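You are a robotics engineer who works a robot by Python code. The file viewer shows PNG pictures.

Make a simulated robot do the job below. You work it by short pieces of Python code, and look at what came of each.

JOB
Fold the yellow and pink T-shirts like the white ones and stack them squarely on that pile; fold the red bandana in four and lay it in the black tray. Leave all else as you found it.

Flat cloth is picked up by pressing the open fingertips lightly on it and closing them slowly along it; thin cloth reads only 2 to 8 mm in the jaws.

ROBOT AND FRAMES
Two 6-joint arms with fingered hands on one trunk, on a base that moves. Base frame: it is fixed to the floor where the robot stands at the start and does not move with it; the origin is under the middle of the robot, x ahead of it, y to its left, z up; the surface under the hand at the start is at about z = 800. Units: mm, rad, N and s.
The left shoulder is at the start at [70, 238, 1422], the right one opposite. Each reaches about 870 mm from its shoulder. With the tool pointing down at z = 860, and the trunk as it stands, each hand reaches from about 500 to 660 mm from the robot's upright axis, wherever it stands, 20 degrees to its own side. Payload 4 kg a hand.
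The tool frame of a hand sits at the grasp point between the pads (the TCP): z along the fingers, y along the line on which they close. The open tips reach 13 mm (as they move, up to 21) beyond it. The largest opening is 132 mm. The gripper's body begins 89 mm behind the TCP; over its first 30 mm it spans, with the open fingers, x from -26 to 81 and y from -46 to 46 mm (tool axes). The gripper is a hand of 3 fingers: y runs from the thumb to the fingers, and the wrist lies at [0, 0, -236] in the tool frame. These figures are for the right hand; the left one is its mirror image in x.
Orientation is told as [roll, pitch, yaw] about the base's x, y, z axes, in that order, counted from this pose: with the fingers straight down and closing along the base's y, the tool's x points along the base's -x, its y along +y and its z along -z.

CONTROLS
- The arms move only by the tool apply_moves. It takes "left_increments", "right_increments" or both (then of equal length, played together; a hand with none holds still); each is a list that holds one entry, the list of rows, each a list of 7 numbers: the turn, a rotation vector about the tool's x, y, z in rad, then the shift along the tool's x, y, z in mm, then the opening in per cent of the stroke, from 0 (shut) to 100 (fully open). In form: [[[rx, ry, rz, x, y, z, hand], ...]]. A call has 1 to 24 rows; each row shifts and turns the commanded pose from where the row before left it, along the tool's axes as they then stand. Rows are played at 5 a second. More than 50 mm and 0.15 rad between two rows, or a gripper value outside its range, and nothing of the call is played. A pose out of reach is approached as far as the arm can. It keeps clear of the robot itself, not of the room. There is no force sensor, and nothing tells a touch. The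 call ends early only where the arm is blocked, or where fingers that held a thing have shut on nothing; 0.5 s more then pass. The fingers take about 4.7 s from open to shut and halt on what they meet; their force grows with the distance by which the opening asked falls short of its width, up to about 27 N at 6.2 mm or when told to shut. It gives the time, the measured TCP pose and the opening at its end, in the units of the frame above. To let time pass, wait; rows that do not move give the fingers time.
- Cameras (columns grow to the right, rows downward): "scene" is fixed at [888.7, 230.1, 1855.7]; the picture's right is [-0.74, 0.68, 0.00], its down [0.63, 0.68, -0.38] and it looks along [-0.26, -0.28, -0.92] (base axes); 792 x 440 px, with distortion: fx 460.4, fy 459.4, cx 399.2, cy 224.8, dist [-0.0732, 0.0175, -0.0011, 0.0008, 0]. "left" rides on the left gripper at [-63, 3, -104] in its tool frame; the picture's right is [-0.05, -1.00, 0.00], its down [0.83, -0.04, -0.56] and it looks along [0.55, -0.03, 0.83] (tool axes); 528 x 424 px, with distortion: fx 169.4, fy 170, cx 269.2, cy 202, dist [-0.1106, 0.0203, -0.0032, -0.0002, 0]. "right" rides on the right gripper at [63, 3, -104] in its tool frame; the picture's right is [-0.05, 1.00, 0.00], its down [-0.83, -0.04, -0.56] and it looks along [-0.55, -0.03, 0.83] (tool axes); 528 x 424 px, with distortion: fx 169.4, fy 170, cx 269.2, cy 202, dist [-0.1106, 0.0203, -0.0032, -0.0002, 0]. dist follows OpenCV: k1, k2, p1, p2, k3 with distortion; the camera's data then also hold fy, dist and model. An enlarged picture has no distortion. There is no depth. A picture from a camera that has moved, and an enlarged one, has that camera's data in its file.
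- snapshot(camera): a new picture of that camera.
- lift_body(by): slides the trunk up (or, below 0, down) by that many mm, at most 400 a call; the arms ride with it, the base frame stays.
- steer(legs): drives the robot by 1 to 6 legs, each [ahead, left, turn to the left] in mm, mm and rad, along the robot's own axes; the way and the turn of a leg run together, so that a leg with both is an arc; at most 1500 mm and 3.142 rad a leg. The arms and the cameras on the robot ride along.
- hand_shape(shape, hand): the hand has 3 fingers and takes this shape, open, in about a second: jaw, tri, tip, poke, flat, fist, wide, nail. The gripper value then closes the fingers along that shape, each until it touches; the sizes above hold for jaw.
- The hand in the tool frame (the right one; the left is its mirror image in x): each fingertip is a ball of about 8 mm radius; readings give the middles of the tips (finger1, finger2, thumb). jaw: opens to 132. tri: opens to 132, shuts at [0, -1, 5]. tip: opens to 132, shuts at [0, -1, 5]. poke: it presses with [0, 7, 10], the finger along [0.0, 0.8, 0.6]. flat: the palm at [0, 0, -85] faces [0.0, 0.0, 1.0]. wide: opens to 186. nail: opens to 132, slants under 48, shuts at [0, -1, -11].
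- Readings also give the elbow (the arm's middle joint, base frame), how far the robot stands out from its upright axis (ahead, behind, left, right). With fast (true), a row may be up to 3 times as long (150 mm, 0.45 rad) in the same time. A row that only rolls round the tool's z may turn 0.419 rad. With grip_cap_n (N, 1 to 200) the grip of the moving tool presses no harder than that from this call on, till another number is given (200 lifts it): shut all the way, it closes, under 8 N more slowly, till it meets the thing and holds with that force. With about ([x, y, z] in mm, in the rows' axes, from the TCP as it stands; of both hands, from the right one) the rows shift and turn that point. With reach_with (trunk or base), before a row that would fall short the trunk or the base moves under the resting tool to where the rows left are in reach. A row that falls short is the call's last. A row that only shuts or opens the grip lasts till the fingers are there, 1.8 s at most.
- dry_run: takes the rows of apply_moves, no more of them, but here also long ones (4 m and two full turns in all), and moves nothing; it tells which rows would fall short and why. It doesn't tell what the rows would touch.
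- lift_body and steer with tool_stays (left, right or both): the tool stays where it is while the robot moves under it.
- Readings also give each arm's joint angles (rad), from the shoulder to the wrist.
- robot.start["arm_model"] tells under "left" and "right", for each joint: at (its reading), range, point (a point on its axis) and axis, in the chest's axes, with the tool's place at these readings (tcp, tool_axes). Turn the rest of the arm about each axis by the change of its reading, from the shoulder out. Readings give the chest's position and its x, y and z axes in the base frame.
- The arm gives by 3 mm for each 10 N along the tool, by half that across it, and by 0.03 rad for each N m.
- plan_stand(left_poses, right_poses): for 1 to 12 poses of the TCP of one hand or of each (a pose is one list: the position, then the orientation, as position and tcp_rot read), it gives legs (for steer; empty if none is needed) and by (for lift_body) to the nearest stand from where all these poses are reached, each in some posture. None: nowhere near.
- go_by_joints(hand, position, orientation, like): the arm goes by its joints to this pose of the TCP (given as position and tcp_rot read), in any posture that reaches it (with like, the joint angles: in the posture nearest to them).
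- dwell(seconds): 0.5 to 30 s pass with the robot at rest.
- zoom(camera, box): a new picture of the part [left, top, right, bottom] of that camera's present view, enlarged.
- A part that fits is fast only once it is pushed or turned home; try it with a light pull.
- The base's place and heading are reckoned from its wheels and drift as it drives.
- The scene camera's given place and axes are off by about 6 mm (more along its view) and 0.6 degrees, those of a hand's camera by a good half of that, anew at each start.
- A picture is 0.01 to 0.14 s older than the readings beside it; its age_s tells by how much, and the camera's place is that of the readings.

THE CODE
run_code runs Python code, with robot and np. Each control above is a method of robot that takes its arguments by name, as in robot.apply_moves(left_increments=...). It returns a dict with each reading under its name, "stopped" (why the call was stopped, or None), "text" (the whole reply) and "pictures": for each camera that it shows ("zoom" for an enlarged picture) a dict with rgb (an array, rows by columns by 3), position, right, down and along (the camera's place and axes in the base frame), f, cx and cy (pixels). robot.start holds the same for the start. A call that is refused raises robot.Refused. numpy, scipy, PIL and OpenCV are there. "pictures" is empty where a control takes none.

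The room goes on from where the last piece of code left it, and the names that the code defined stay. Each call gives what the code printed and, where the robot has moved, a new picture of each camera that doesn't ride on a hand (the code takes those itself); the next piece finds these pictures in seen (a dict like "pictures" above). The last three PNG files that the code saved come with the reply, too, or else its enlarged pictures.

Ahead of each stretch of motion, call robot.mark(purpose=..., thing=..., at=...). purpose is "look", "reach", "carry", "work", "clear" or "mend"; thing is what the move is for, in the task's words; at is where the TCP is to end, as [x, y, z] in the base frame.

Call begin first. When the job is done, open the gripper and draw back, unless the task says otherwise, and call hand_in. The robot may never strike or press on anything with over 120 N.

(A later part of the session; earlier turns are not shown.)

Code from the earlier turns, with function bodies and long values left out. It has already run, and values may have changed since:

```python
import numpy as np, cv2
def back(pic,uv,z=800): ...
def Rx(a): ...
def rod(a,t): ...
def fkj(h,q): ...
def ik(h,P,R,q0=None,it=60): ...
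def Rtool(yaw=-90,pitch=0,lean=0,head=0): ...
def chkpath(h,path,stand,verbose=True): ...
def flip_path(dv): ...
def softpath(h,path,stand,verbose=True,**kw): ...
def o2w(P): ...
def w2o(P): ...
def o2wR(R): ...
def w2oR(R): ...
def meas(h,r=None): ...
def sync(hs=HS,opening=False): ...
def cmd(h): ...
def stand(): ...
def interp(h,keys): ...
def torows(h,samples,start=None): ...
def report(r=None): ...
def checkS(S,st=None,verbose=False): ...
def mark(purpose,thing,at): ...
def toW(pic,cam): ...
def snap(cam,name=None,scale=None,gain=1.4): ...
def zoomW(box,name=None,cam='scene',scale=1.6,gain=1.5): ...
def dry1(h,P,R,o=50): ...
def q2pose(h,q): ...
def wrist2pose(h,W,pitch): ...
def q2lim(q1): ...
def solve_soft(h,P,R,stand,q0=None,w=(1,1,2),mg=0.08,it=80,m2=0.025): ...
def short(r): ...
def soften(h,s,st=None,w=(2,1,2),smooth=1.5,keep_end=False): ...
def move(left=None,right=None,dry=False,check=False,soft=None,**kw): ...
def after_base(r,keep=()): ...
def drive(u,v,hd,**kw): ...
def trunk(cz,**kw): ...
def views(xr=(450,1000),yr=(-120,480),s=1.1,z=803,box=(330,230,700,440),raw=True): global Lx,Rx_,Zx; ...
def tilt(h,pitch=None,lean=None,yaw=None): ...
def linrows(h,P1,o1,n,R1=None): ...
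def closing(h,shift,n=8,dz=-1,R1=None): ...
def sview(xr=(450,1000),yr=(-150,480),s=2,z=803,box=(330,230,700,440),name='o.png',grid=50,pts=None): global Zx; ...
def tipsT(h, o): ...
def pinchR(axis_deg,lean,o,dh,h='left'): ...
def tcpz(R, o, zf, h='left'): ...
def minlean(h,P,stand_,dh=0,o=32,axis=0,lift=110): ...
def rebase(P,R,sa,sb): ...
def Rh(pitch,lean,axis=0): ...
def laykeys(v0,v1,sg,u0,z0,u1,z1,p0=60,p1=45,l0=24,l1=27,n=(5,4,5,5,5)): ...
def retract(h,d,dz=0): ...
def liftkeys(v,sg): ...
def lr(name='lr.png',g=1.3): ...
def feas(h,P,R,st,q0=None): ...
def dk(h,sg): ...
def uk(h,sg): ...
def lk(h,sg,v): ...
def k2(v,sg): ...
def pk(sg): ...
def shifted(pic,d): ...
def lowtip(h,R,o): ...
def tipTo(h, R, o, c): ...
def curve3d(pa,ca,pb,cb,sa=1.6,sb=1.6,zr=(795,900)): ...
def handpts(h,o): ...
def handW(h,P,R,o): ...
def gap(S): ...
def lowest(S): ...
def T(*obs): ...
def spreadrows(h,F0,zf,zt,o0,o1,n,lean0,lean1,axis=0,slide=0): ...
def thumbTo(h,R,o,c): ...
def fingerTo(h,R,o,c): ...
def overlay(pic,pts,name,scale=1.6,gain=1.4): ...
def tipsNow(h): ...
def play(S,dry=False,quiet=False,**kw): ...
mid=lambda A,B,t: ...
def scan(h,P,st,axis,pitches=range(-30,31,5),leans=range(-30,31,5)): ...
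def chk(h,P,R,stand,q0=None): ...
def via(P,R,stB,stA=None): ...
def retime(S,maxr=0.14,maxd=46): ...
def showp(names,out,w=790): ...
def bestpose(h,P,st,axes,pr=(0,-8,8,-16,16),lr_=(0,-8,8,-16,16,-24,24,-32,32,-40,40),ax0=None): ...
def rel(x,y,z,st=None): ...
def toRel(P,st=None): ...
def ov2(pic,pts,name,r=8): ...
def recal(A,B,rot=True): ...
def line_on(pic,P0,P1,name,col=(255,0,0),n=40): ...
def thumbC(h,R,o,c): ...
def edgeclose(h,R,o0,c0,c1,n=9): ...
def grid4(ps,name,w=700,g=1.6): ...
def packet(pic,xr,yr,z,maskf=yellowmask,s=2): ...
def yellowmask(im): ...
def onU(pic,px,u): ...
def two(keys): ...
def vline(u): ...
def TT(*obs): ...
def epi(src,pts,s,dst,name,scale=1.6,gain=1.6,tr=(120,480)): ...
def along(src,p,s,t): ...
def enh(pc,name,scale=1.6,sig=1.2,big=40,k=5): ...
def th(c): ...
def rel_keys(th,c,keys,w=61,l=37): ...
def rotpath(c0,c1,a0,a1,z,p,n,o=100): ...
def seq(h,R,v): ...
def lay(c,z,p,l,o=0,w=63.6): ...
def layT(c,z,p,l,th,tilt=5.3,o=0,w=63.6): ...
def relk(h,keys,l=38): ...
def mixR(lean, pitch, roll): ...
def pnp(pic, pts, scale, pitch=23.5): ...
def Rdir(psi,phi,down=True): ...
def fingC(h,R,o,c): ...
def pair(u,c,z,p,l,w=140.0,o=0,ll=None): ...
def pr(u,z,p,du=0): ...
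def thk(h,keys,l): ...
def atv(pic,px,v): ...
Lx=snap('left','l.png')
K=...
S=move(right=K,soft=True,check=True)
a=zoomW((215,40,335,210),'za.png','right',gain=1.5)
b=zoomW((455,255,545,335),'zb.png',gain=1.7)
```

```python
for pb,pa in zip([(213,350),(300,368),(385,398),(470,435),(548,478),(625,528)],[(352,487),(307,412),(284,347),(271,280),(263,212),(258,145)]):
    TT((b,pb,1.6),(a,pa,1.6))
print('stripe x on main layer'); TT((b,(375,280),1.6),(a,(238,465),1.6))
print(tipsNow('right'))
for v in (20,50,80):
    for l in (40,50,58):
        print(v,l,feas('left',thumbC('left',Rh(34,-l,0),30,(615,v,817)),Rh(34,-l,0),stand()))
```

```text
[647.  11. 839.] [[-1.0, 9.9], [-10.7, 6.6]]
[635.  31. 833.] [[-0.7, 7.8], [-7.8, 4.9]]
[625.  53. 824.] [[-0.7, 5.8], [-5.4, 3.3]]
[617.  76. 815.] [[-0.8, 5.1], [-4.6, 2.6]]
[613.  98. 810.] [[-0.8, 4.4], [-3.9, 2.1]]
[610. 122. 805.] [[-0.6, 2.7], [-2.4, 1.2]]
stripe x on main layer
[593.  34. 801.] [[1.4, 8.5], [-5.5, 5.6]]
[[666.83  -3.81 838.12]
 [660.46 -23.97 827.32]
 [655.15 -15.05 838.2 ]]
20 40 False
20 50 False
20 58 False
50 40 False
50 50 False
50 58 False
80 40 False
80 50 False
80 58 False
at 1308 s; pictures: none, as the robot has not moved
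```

```python
for st in (stand(),[114,60,0,1324.6],[114,30,0,1324.6],[160,30,0,1324.6],[60,30,0,1324.6]):
  print(np.round(st))
  for v in (50,100,150,275):
    print('  ',v,[(l,[int(bool(feas('left',thumbC('left',Rh(p,-l,0),30,(615,v,817)),Rh(p,-l,0),st))) for p in (0,20,34)]) for l in (20,35,50,60)])
```

```text
[ 114.  120.   -0. 1325.]
   50 [(20, [0, 0, 0]), (35, [0, 0, 0]), (50, [0, 0, 0]), (60, [0, 0, 0])]
   100 [(20, [0, 0, 0]), (35, [0, 0, 0]), (50, [1, 0, 0]), (60, [1, 1, 1])]
   150 [(20, [0, 0, 0]), (35, [0, 0, 0]), (50, [1, 1, 1]), (60, [1, 1, 1])]
   275 [(20, [1, 1, 1]), (35, [1, 1, 1]), (50, [1, 1, 1]), (60, [1, 1, 1])]
[ 114.   60.    0. 1325.]
   50 [(20, [0, 0, 0]), (35, [0, 0, 0]), (50, [1, 0, 0]), (60, [1, 1, 1])]
   100 [(20, [0, 0, 0]), (35, [1, 0, 0]), (50, [1, 1, 1]), (60, [1, 1, 1])]
   150 [(20, [0, 0, 0]), (35, [1, 1, 1]), (50, [1, 1, 1]), (60, [1, 1, 1])]
   275 [(20, [1, 1, 1]), (35, [1, 1, 1]), (50, [1, 1, 1]), (60, [1, 1, 1])]
[ 114.   30.    0. 1325.]
   50 [(20, [0, 0, 0]), (35, [0, 0, 0]), (50, [1, 1, 1]), (60, [1, 1, 1])]
   100 [(20, [0, 0, 0]), (35, [1, 1, 1]), (50, [1, 1, 1]), (60, [1, 1, 1])]
   150 [(20, [1, 1, 1]), (35, [1, 1, 1]), (50, [1, 1, 1]), (60, [1, 1, 1])]
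   275 [(20, [1, 1, 1]), (35, [1, 1, 1]), (50, [1, 1, 1]), (60, [1, 1, 1])]
[ 160.   30.    0. 1325.]
   50 [(20, [0, 0, 0]), (35, [0, 0, 0]), (50, [1, 1, 1]), (60, [1, 1, 1])]
   100 [(20, [0, 0, 0]), (35, [1, 1, 1]), (50, [1, 1, 1]), (60, [1, 1, 1])]
   150 [(20, [1, 1, 1]), (35, [1, 1, 1]), (50, [1, 1, 1]), (60, [1, 1, 1])]
   275 [(20, [1, 1, 1]), (35, [1, 1, 1]), (50, [1, 1, 1]), (60, [1, 1, 1])]
[  60.   30.    0. 1325.]
   50 [(20, [0, 0, 0]), (35, [1, 0, 0]), (50, [1, 1, 1]), (60, [0, 1, 1])]
   100 [(20, [1, 0, 0]), (35, [1, 1, 1]), (50, [1, 1, 1]), (60, [0, 1, 1])]
   150 [(20, [1, 1, 1]), (35, [1, 1, 1]), (50, [1, 1, 1]), (60, [0, 1, 1])]
   275 [(20, [1, 1, 1]), (35, [1, 1, 1]), (50, [0, 1, 1]), (60, [0, 0, 1])]
at 1308 s; pictures: none, as the robot has not moved
```

```python
P,R=cmd('right')
for st in ([114,60,0,1324.6],[114,50,0,1324.6],[114,40,0,1324.6],[114,30,0,1324.6],[90,40,0,1324.6],[150,40,0,1324.6]):
    print(st,'right',[(l,int(feas('right',P,Rh(-20,l,0),st))) for l in (34,38,42,46)], np.round(chk('right',P,R,st)[2],2),
      'left',[(l,[int(bool(feas('left',thumbC('left',Rh(p,-l,0),34,(u,48,817)),Rh(p,-l,0),st))) for p in (26,34) for u in (595,630)]) for l in (46,50,55)])
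for l in (20,35,50,55):
  for p in (26,34):
    R=Rh(p,-l,0); Pq=thumbC('left',R,34,(625,50,818)); print(l,p,lowest({'left':[(Pq,R,34/1.32)]}),np.round(Pq+tipsT('left',34)@R.T).tolist())
```

```text
[114, 60, 0, 1324.6] right [(34, 1), (38, 1), (42, 1), (46, 1)] [1.89 0.2  9.   0.62 2.29 0.32 2.87] left [(46, [0, 0, 0, 0]), (50, [0, 0, 0, 0]), (55, [1, 1, 1, 1])]
[114, 50, 0, 1324.6] right [(34, 1), (38, 1), (42, 1), (46, 1)] [1.89 0.19 9.   0.61 2.3  0.33 2.87] left [(46, [0, 0, 0, 0]), (50, [1, 1, 0, 1]), (55, [1, 1, 1, 1])]
[114, 40, 0, 1324.6] right [(34, 1), (38, 1), (42, 1), (46, 1)] [1.9  0.17 9.   0.6  2.31 0.34 2.86] left [(46, [0, 1, 0, 1]), (50, [1, 1, 1, 1]), (55, [1, 1, 1, 1])]
[114, 30, 0, 1324.6] right [(34, 1), (38, 1), (42, 1), (46, 1)] [1.9  0.16 9.   0.58 2.32 0.36 2.85] left [(46, [1, 1, 1, 1]), (50, [1, 1, 1, 1]), (55, [1, 1, 1, 1])]
[90, 40, 0, 1324.6] right [(34, 0), (38, 0), (42, 0), (46, 0)] [ 1.87  0.25  9.   -0.08  2.27  0.63  2.98] left [(46, [1, 1, 0, 1]), (50, [1, 1, 1, 1]), (55, [1, 1, 1, 1])]
[150, 40, 0, 1324.6] right [(34, 1), (38, 1), (42, 1), (46, 1)] [1.7  0.11 9.   0.92 2.32 0.23 2.79] left [(46, [0, 0, 0, 0]), (50, [1, 1, 1, 1]), (55, [1, 1, 1, 1])]
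20 26 {'left': [809]} [[673.0, 61.0, 835.0], [670.0, 38.0, 843.0], [625.0, 50.0, 818.0]]
20 34 {'left': [809]} [[670.0, 61.0, 842.0], [666.0, 38.0, 849.0], [625.0, 50.0, 818.0]]
35 26 {'left': [809]} [[674.0, 59.0, 833.0], [668.0, 39.0, 845.0], [625.0, 50.0, 818.0]]
35 34 {'left': [809]} [[672.0, 59.0, 840.0], [664.0, 39.0, 851.0], [625.0, 50.0, 818.0]]
50 26 {'left': [809]} [[675.0, 57.0, 831.0], [667.0, 41.0, 848.0], [625.0, 50.0, 818.0]]
50 34 {'left': [810]} [[673.0, 57.0, 838.0], [663.0, 41.0, 853.0], [625.0, 50.0, 818.0]]
55 26 {'left': [809]} [[675.0, 56.0, 831.0], [667.0, 42.0, 848.0], [625.0, 50.0, 818.0]]
55 34 {'left': [810]} [[673.0, 56.0, 838.0], [662.0, 42.0, 854.0], [625.0, 50.0, 818.0]]
at 1308 s; pictures: none, as the robot has not moved
```

```python
def thk2(h,keys):
    s=1 if h=='left' else -1
    return [(n,thumbC(h,Rh(p,-s*l,0),o,(u,v,z)),Rh(p,-s*l,0),o/1.32) for n,u,v,z,p,o,l in keys]
K=thk2('left',[(3,614,260,828,34,31,24),(7,584,150,832,32,36,51)])
S=move(left=K,soft=True,check=True); print(lowest(S))
mark('mend','red bandana: get thumb under raised edge',K[-1][1]+np.array([8,-85,0]))
play(S)
drive(122,35,0,tool_stays='right')
print(tipsNow('left'),tipsNow('right'))
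Lx=snap('left','l.png')
b=zoomW((440,240,560,340),'zb.png',gain=1.7)
```

```text
left rows 10 max step 22.0 0.088 max dq 0.08 margin (np.float64(0.1), 9, [-0.01, -0.06, 0.0, 1.57, 0.91, -1.23, -0.45])
{'left': [811, 816, 819, 820, 821, 822, 822, 823, 823, 824]}
l [606.4 152.8 847.8] err [ 0.9  0.  -0.3] rot [-0.  0.  0.] open 35.4 tips [[-12.1, 26.2, 5.3], [11.5, 25.7, 5.8], [0.2, -26.7, 4.5]]
r [659.4 -16.1 837.1] err [ 1.4 -0.1 -0.9] rot [ 0. -0. -0.] open 2.7 tips [[11.5, 6.7, 4.2], [-12.1, 4.4, 3.1], [0.0, -4.3, 1.1]]
stand [ 114.2  120.1   -0.  1324.6] t 1310.1 stopped None
l [614.5  69.8 848. ] err [0. 0. 0.] rot [0. 0. 0.] open 35.4 tips [[-12.1, 26.2, 5.3], [11.5, 25.7, 5.8], [0.2, -26.7, 4.5]]
r [659.1 -14.6 837.4] err [0. 0. 0.] rot [0. 0. 0.] open 2.7 tips [[11.7, 5.2, 4.3], [-12.1, 4.4, 3.1], [0.0, -4.3, 1.1]]
stand [ 117.4   37.8    0.1 1324.6] t 1312.7 stopped None
[[633.58  58.19 867.03]
 [642.99  72.64 850.9 ]
 [593.45  66.36 831.35]] [[665.05  -2.46 838.43]
 [660.12 -22.87 827.13]
 [654.79 -13.95 838.  ]]
at 1314 s; pictures: scene, l.png, zb.png
```

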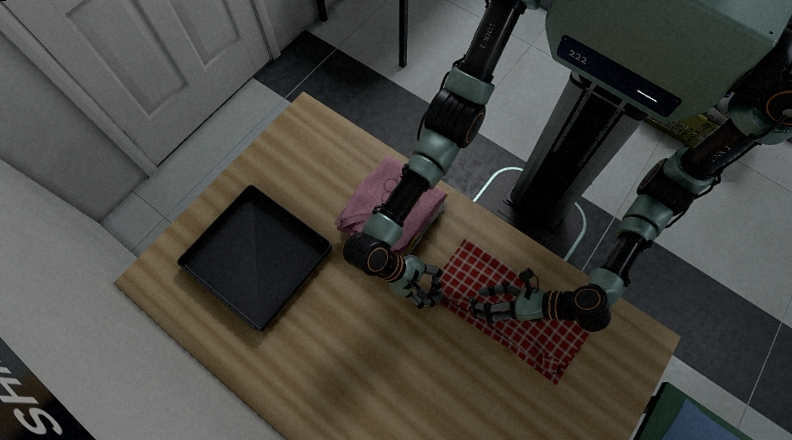

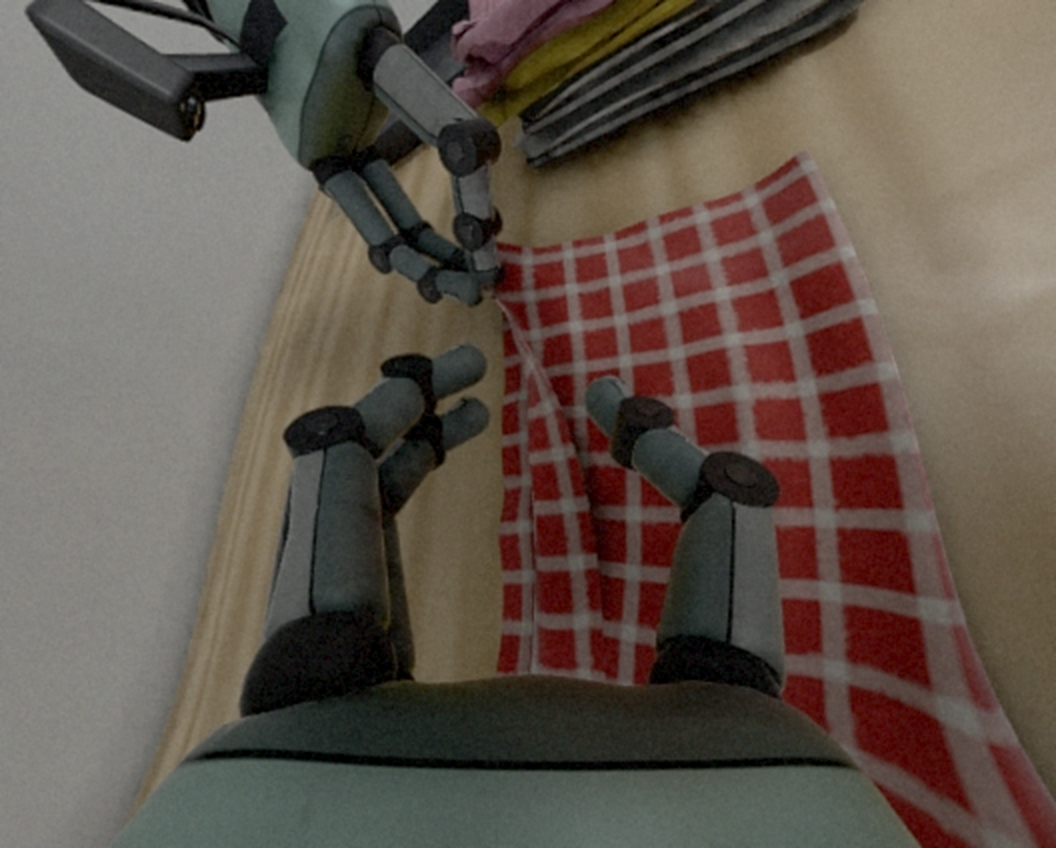

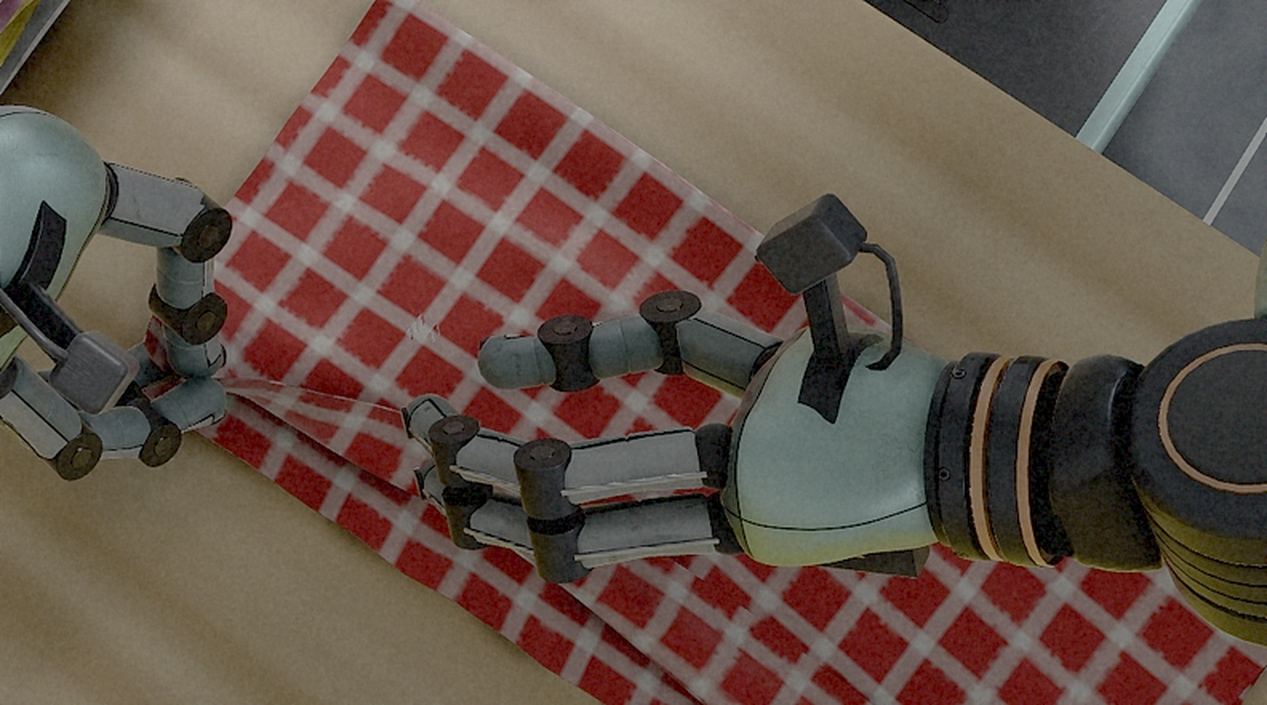

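```python
print(np.round(back(b,np.array((503,362))/1.6,831.3)[0],1))
a=zoomW((225,120,345,290),'za.png','left',gain=1.5)
c=zoomW((215,40,335,210),'zc.png','right',gain=1.5)
```

```text
[594.   58.9 831.3]
at 1316 s; pictures: za.png, zc.png
```

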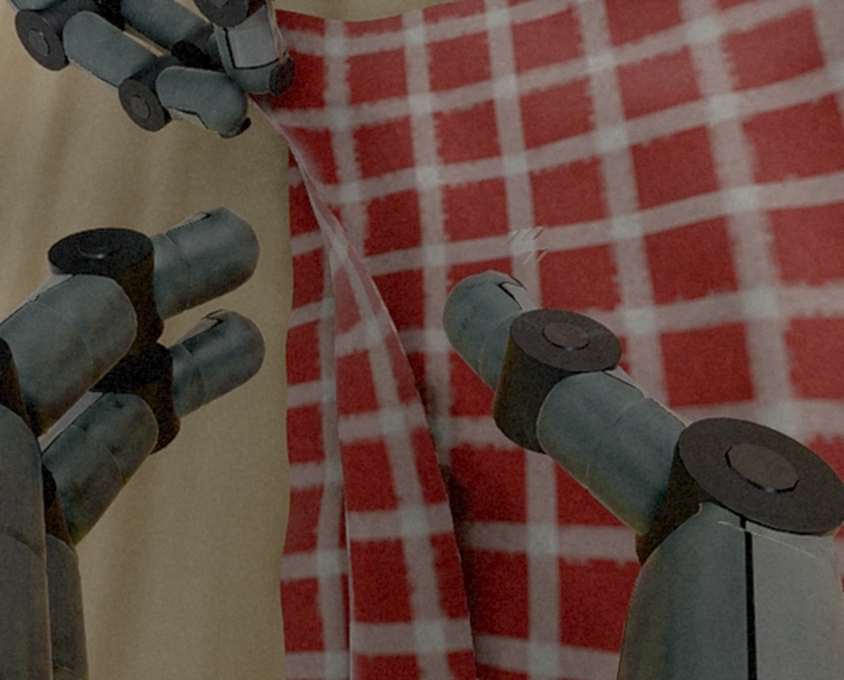

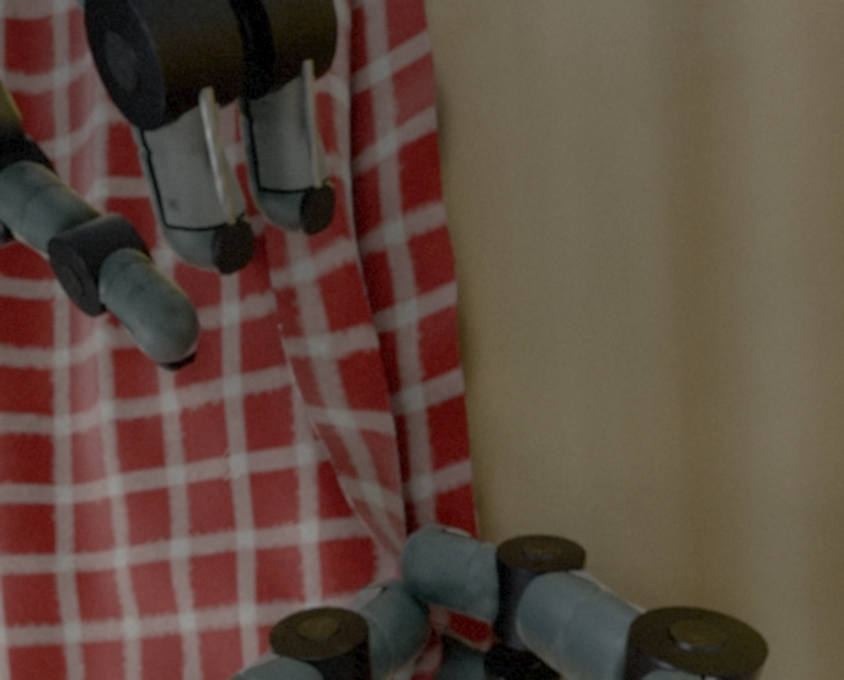

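```python
for pa,pc in zip([(297,150),(340,230),(385,310),(425,405),(452,515)],[(352,487),(307,412),(284,347),(271,280),(263,212)]):
    TT((a,pa,1.6),(c,pc,1.6))
print('main layer')
TT((a,(527,243),1.6),(c,(238,465),1.6)); TT((a,(435,255),1.6),(c,(305,457),1.6)); TT((a,(428,178),1.6),(c,(311,530),1.6))
print('thumb'); TT((a,(480,310),1.6),(c,(170,335),1.6))
```

```text
[646.  17. 828.] [[0.5, -0.8], [0.7, -0.9]]
[634.  39. 823.] [[2.7, -3.8], [2.7, -4.3]]
[624.  59. 817.] [[2.7, -3.3], [2.1, -3.8]]
[617.  82. 810.] [[2.4, -2.7], [1.4, -3.1]]
[612. 105. 805.] [[3.5, -3.9], [1.6, -4.5]]
main layer
[595.  39. 797.] [[2.3, -3.5], [2.1, -2.7]]
[619.  38. 798.] [[3.0, -4.4], [2.9, -4.2]]
[620.  16. 800.] [[1.8, -3.0], [2.2, -2.7]]
thumb
[597.  65. 826.] [[4.5, -6.2], [3.2, -5.4]]
at 1316 s; pictures: none, as the robot has not moved
```

```python
K=thk2('left',[(4,604,44,818,32,36,51),(4,630,42,817.5,32,36,51),(8,628,115,817,32,36,44)])
S=move(left=K,soft=True,check=True); print(lowest(S),gap(S))
mark('mend','red bandana: run thumb under folded-back edge',K[-1][1])
play(S)
Lx=snap('left','l.png')
b=zoomW((440,240,560,340),'zb.png',gain=1.7)
```

```text
left rows 16 max step 12.9 0.022 max dq 0.03 margin (np.float64(0.04), 3, [0.05, -0.12, 0.0, 1.45, 0.87, -1.19, -0.5])
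{'left': [821, 816, 812, 810, 809, 809, 809, 809, 809, 809, 809, 809, 809, 809, 808, 808]} [56, 47, 38, 33, 29, 25, 23, 23, 25, 32, 42, 54, 67, 78, 87, 92]
l [649.6 117.8 833.8] err [0.3 0.3 0.5] rot [-0.01 -0.    0.  ] open 35.4 tips [[-12.1, 26.2, 5.3], [11.5, 25.7, 5.8], [0.2, -26.7, 4.5]]
r [659.2 -15.  837.2] err [ 0.1 -0.4 -0.2] rot [0. 0. 0.] open 2.7 tips [[11.7, 5.2, 4.3], [-12.1, 4.4, 3.1], [0.0, -4.3, 1.1]]
stand [ 117.3   37.9    0.1 1324.6] t 1320.2 stopped None
at 1321 s; pictures: scene, l.png, zb.png
```

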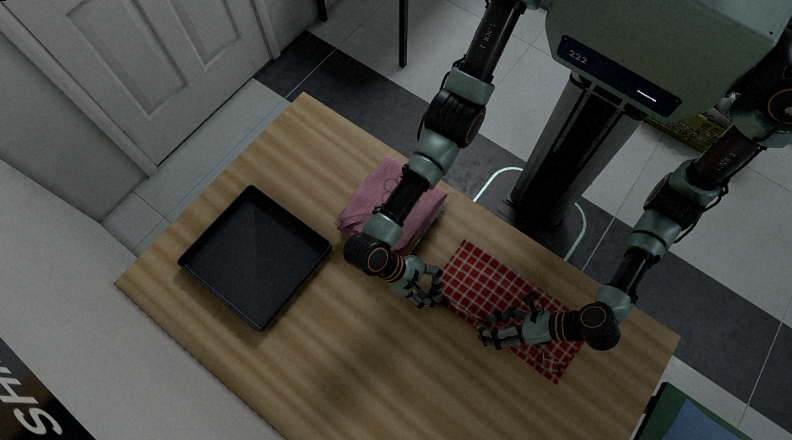

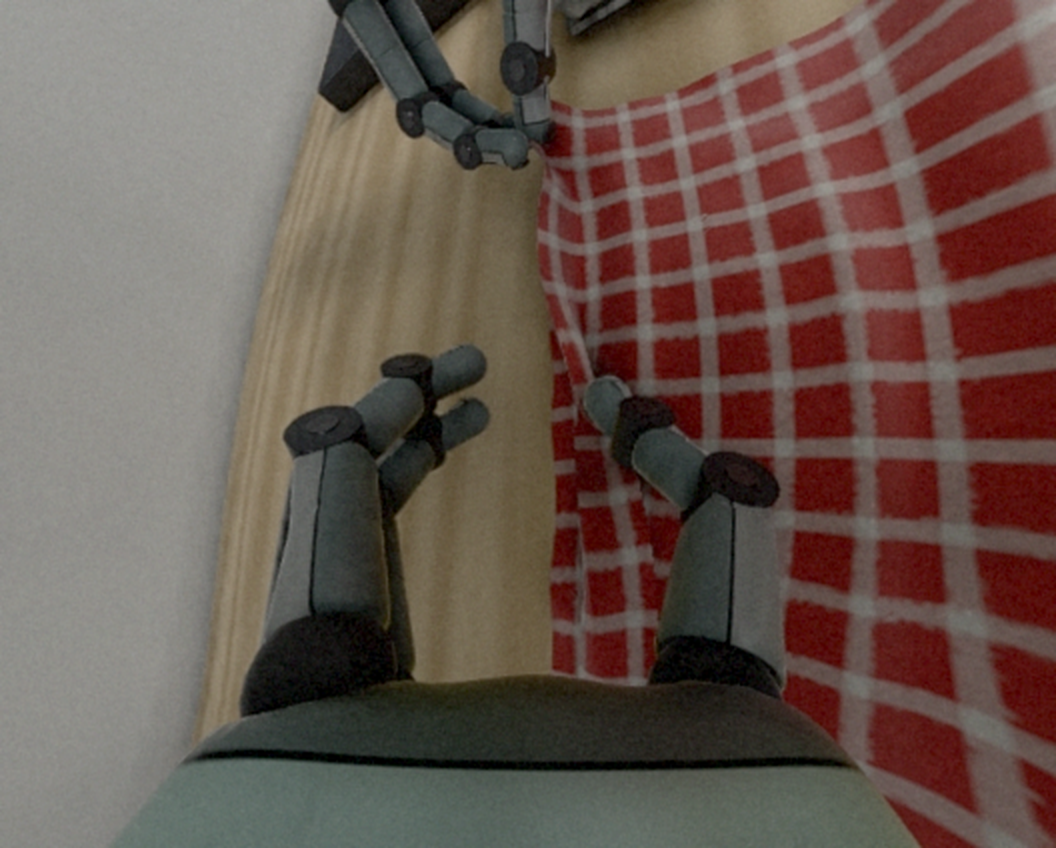

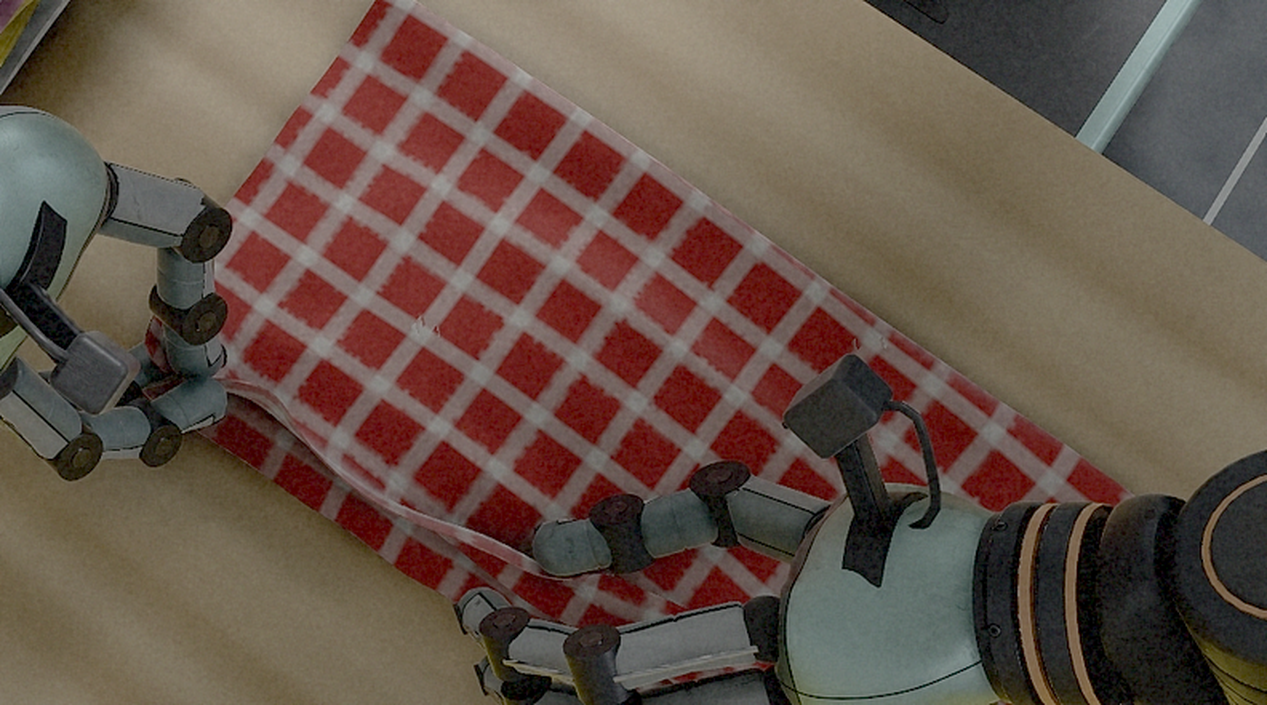

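```python
a=zoomW((255,150,365,290),'za.png','left',gain=1.6)
b=zoomW((478,305,530,345),'zb.png',gain=1.8)
c=zoomW((215,20,335,130),'zc.png','right',gain=1.5)
```

```text
at 1325 s; pictures: za.png, zb.png, zc.png
```

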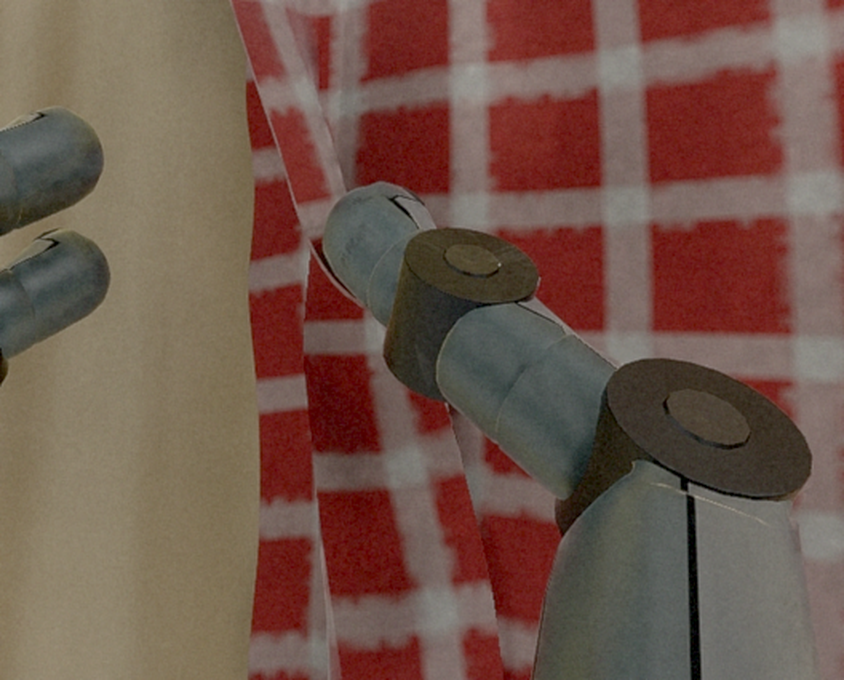

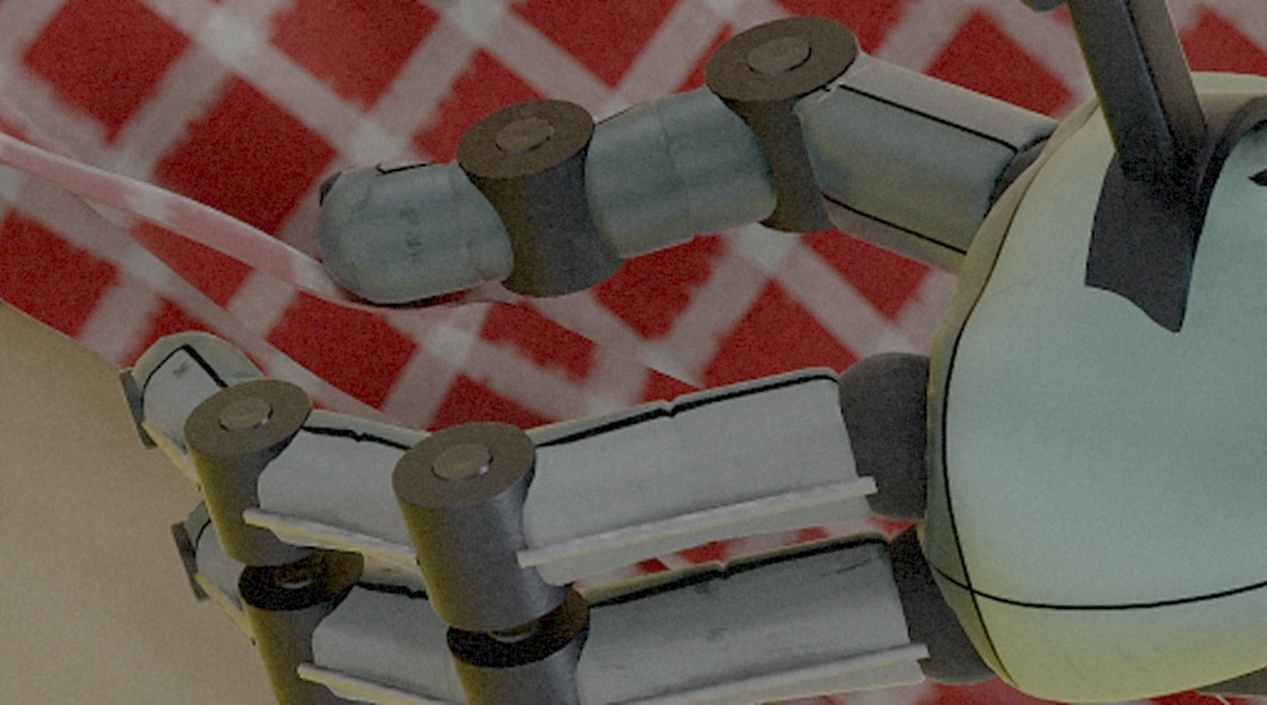

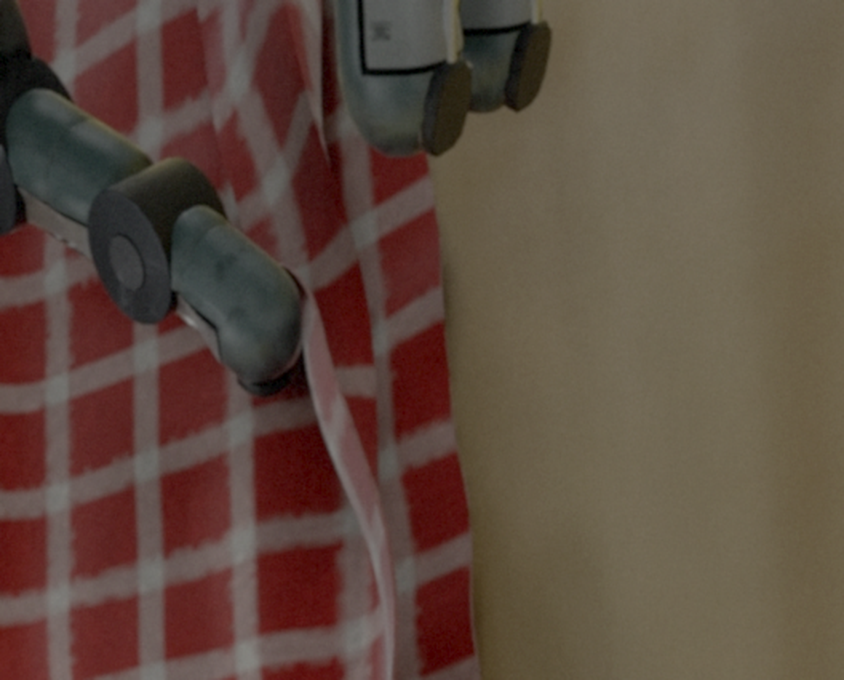

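```python
K=thk2('left',[(6,628,165,817,34,36,28),(5,629,212,817,35,36,16)])
S=move(left=K,soft=True,check=True); print(lowest(S))
mark('mend','red bandana: run thumb under folded-back edge',K[-1][1])
play(S)
Lx=snap('left','l.png')
b=zoomW((470,270,610,390),'zb.png',gain=1.7)
```

```text
left rows 11 max step 11.3 0.056 max dq 0.06 margin (np.float64(0.16), 5, [-0.0, 0.0, 0.0, 1.68, 0.55, -1.14, -0.25])
{'left': [808, 808, 808, 808, 808, 808, 808, 808, 808, 808, 808]}
l [649.  212.5 835.5] err [ 0.1 -0.5  0.4] rot [-0. -0. -0.] open 35.4 tips [[-12.1, 26.2, 5.3], [11.5, 25.7, 5.8], [0.2, -26.7, 4.5]]
r [659.2 -14.9 837.2] err [ 0.  -0.3 -0.2] rot [0. 0. 0.] open 2.7 tips [[11.7, 5.2, 4.3], [-12.1, 4.4, 3.1], [0.0, -4.3, 1.1]]
stand [ 117.3   37.9    0.1 1324.6] t 1328.3 stopped None
at 1329 s; pictures: scene, l.png, zb.png
```

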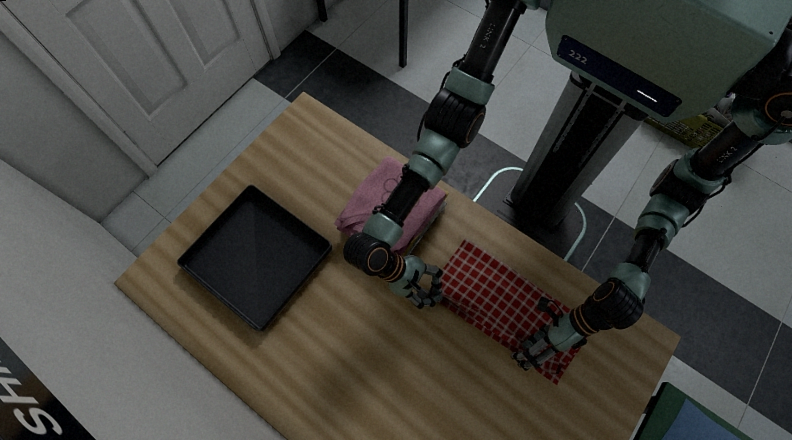

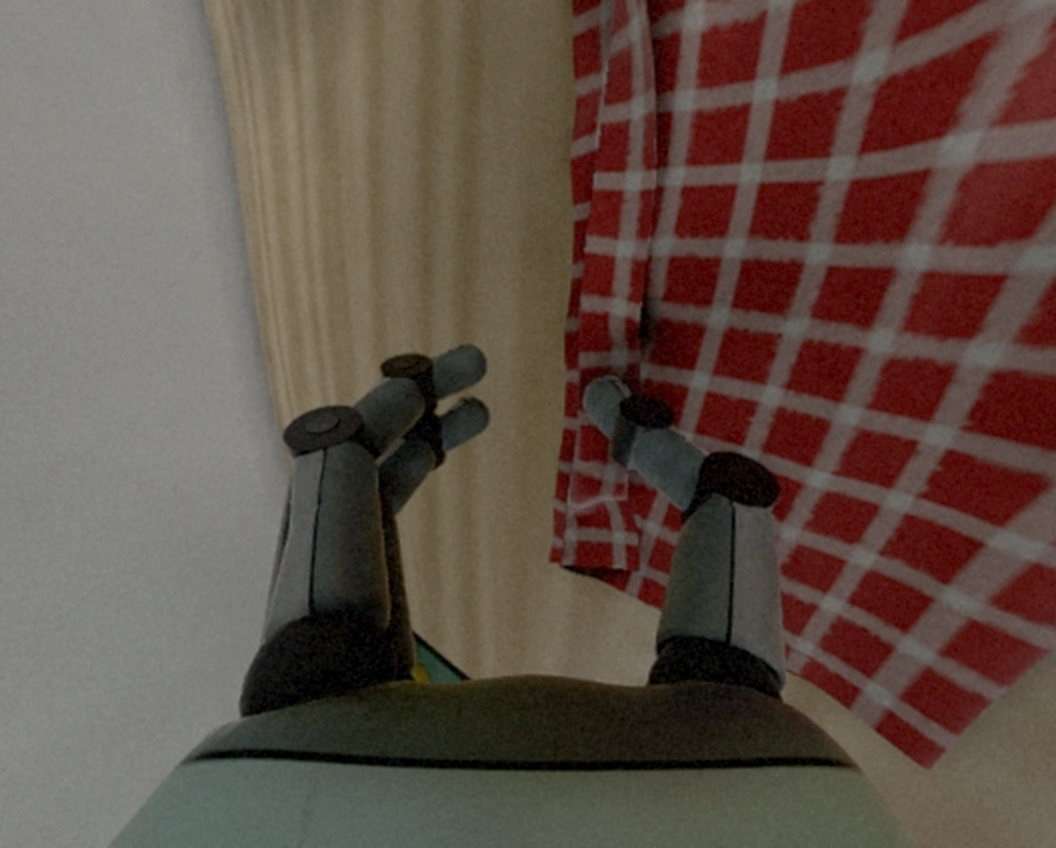

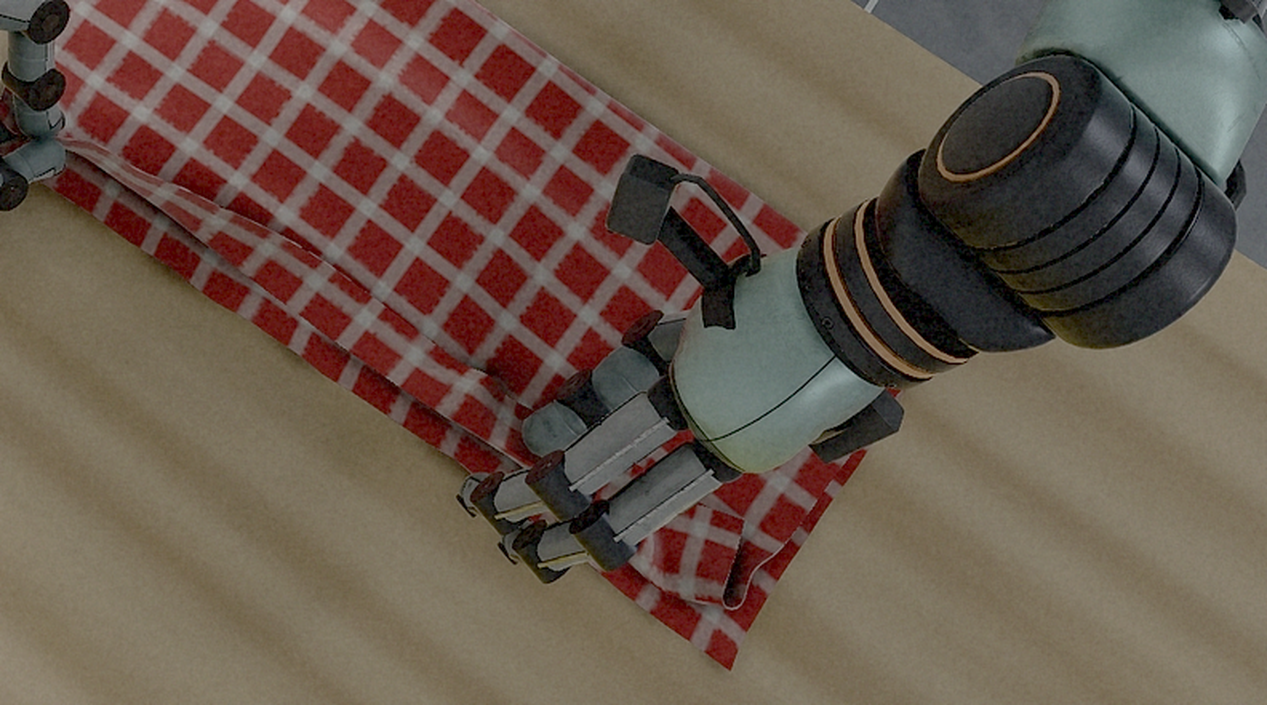

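```python
a=zoomW((262,225,342,305),'za.png','left',gain=1.6)
b=zoomW((528,340,580,388),'zb.png',gain=1.8)
c=zoomW((215,0,335,130),'zc.png','right',gain=1.5)
```

```text
at 1333 s; pictures: za.png, zb.png, zc.png
```

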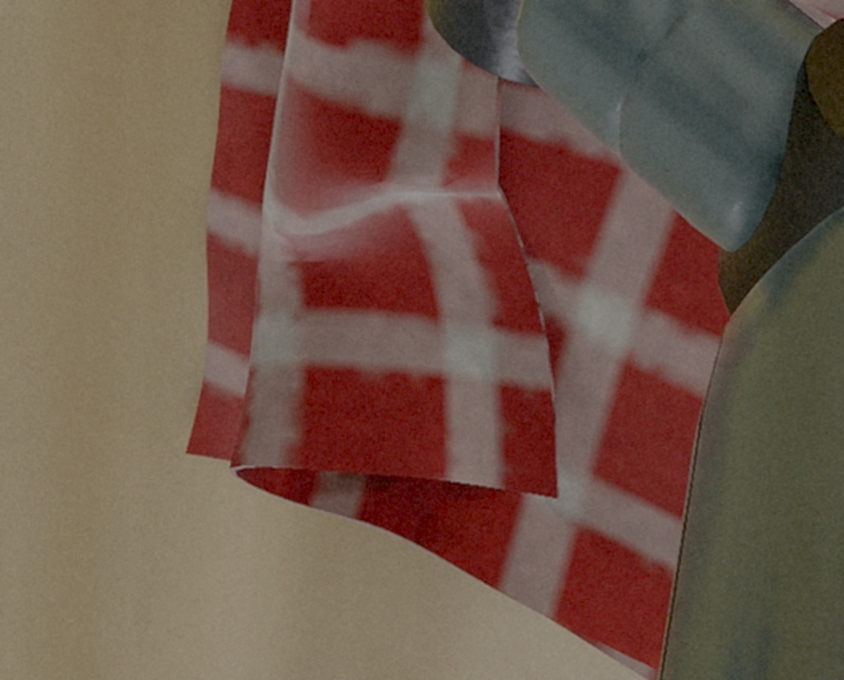

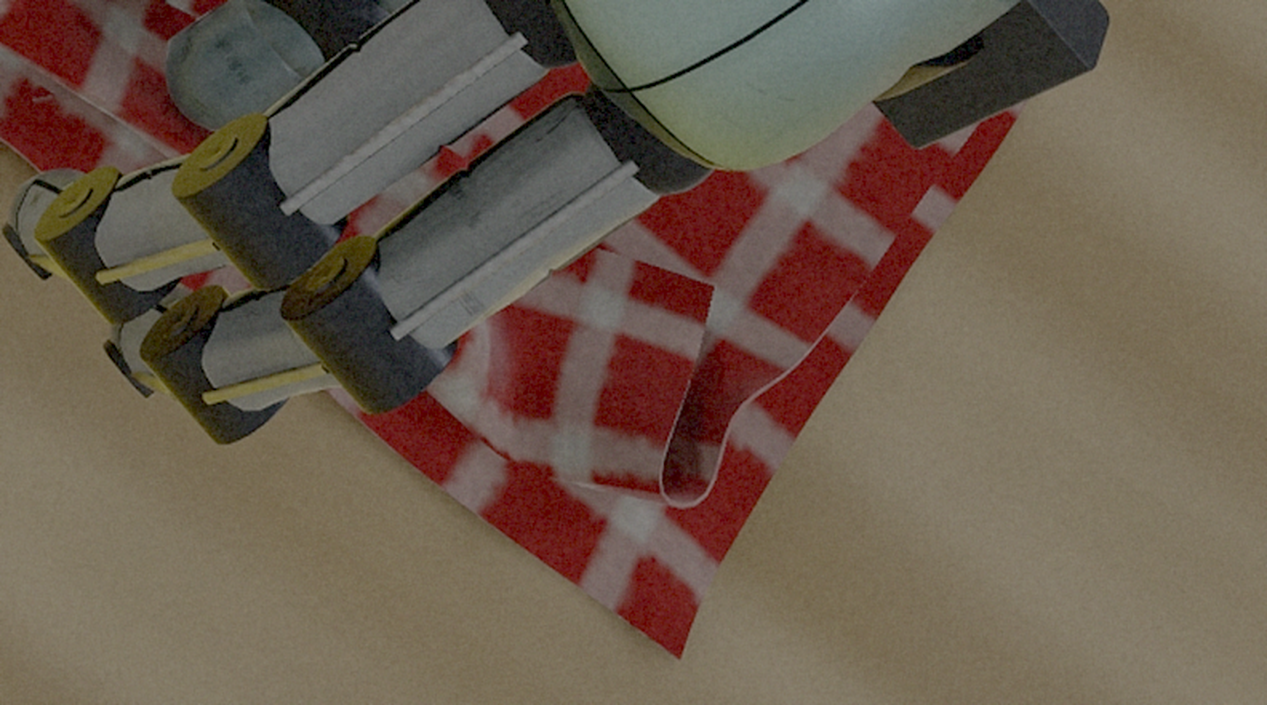

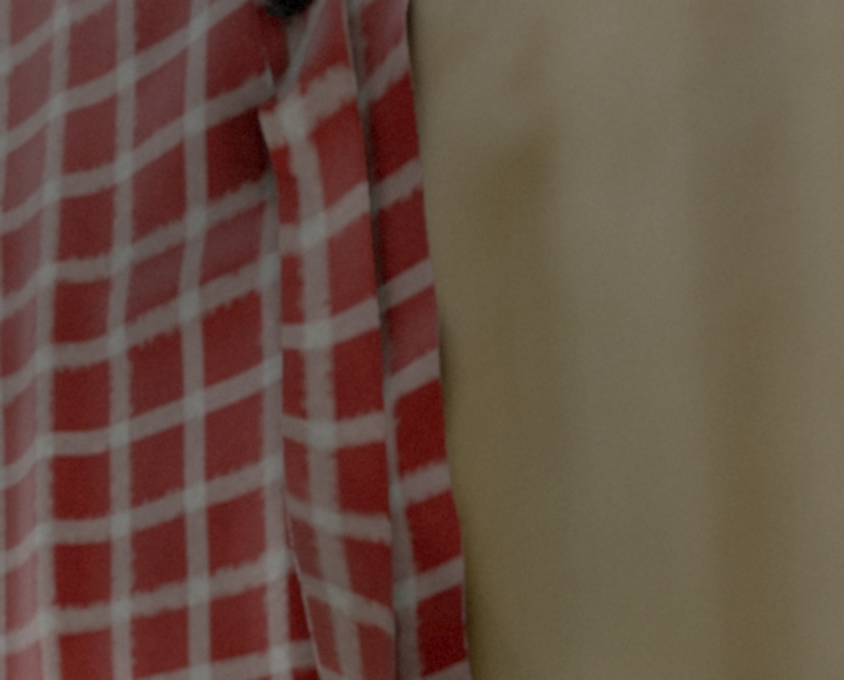

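```python
for n,pa,pb in [('lower corner',(187,452),(681,659)),('A',(557,495),(713,287)),('cross',(468,355),(603,305)),('side',(475,485),(703,345)),('fold',(232,467),(680,505)),('main cross',(570,495),(725,315)),('edge stripe',(550,360),(618,252))]:
    print(n,end=' '); TT((a,pa,1.6),(b,pb,1.6))
print(a['position'])
for z in (806,812,818,824): print(z,np.round(back(a,np.array((557,495))/1.6,z)[0],1),np.round(back(b,np.array((713,287))/1.6,z)[0],1),np.round(back(a,np.array((499,195))/1.6,z)[0],1))
print(np.round(back(a,np.array((187,452))/1.6,802)[0],1),np.round(back(b,np.array((681,659))/1.6,802)[0],1))
```

```text
lower corner [660. 311. 805.] [[-8.3, -23.3], [20.7, -3.6]]
A [611. 285. 812.] [[-13.2, -22.7], [15.3, -5.4]]
cross [623. 274. 810.] [[-11.6, -24.8], [18.1, -3.7]]
side [619. 289. 812.] [[-12.2, -23.3], [16.4, -5.1]]
fold [645. 296. 820.] [[-7.4, -19.6], [15.1, -3.1]]
main cross [611. 291. 805.] [[-14.0, -23.6], [16.5, -6.0]]
edge stripe [614. 272. 809.] [[-11.8, -22.7], [16.0, -3.9]]
[584.99 179.84 932.5 ]
806 [609. 294. 806.] [612.2 284.3 806. ] [620.2 259.9 806. ]
812 [607.8 288.6 812. ] [614.  283.1 812. ] [618.5 256.1 812. ]
818 [606.7 283.2 818. ] [615.7 281.8 818. ] [616.9 252.3 818. ]
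824 [605.5 277.8 824. ] [617.4 280.6 824. ] [615.2 248.5 824. ]
[659.1 319.5 802. ] [662.7 308.4 802. ]
at 1333 s; pictures: none, as the robot has not moved
```

```python
a=zoomW((255,20,385,210),'za.png','left',gain=1.6)
b=zoomW((470,285,545,350),'zb.png',gain=1.8)
```

```text
at 1336 s; pictures: za.png, zb.png
```

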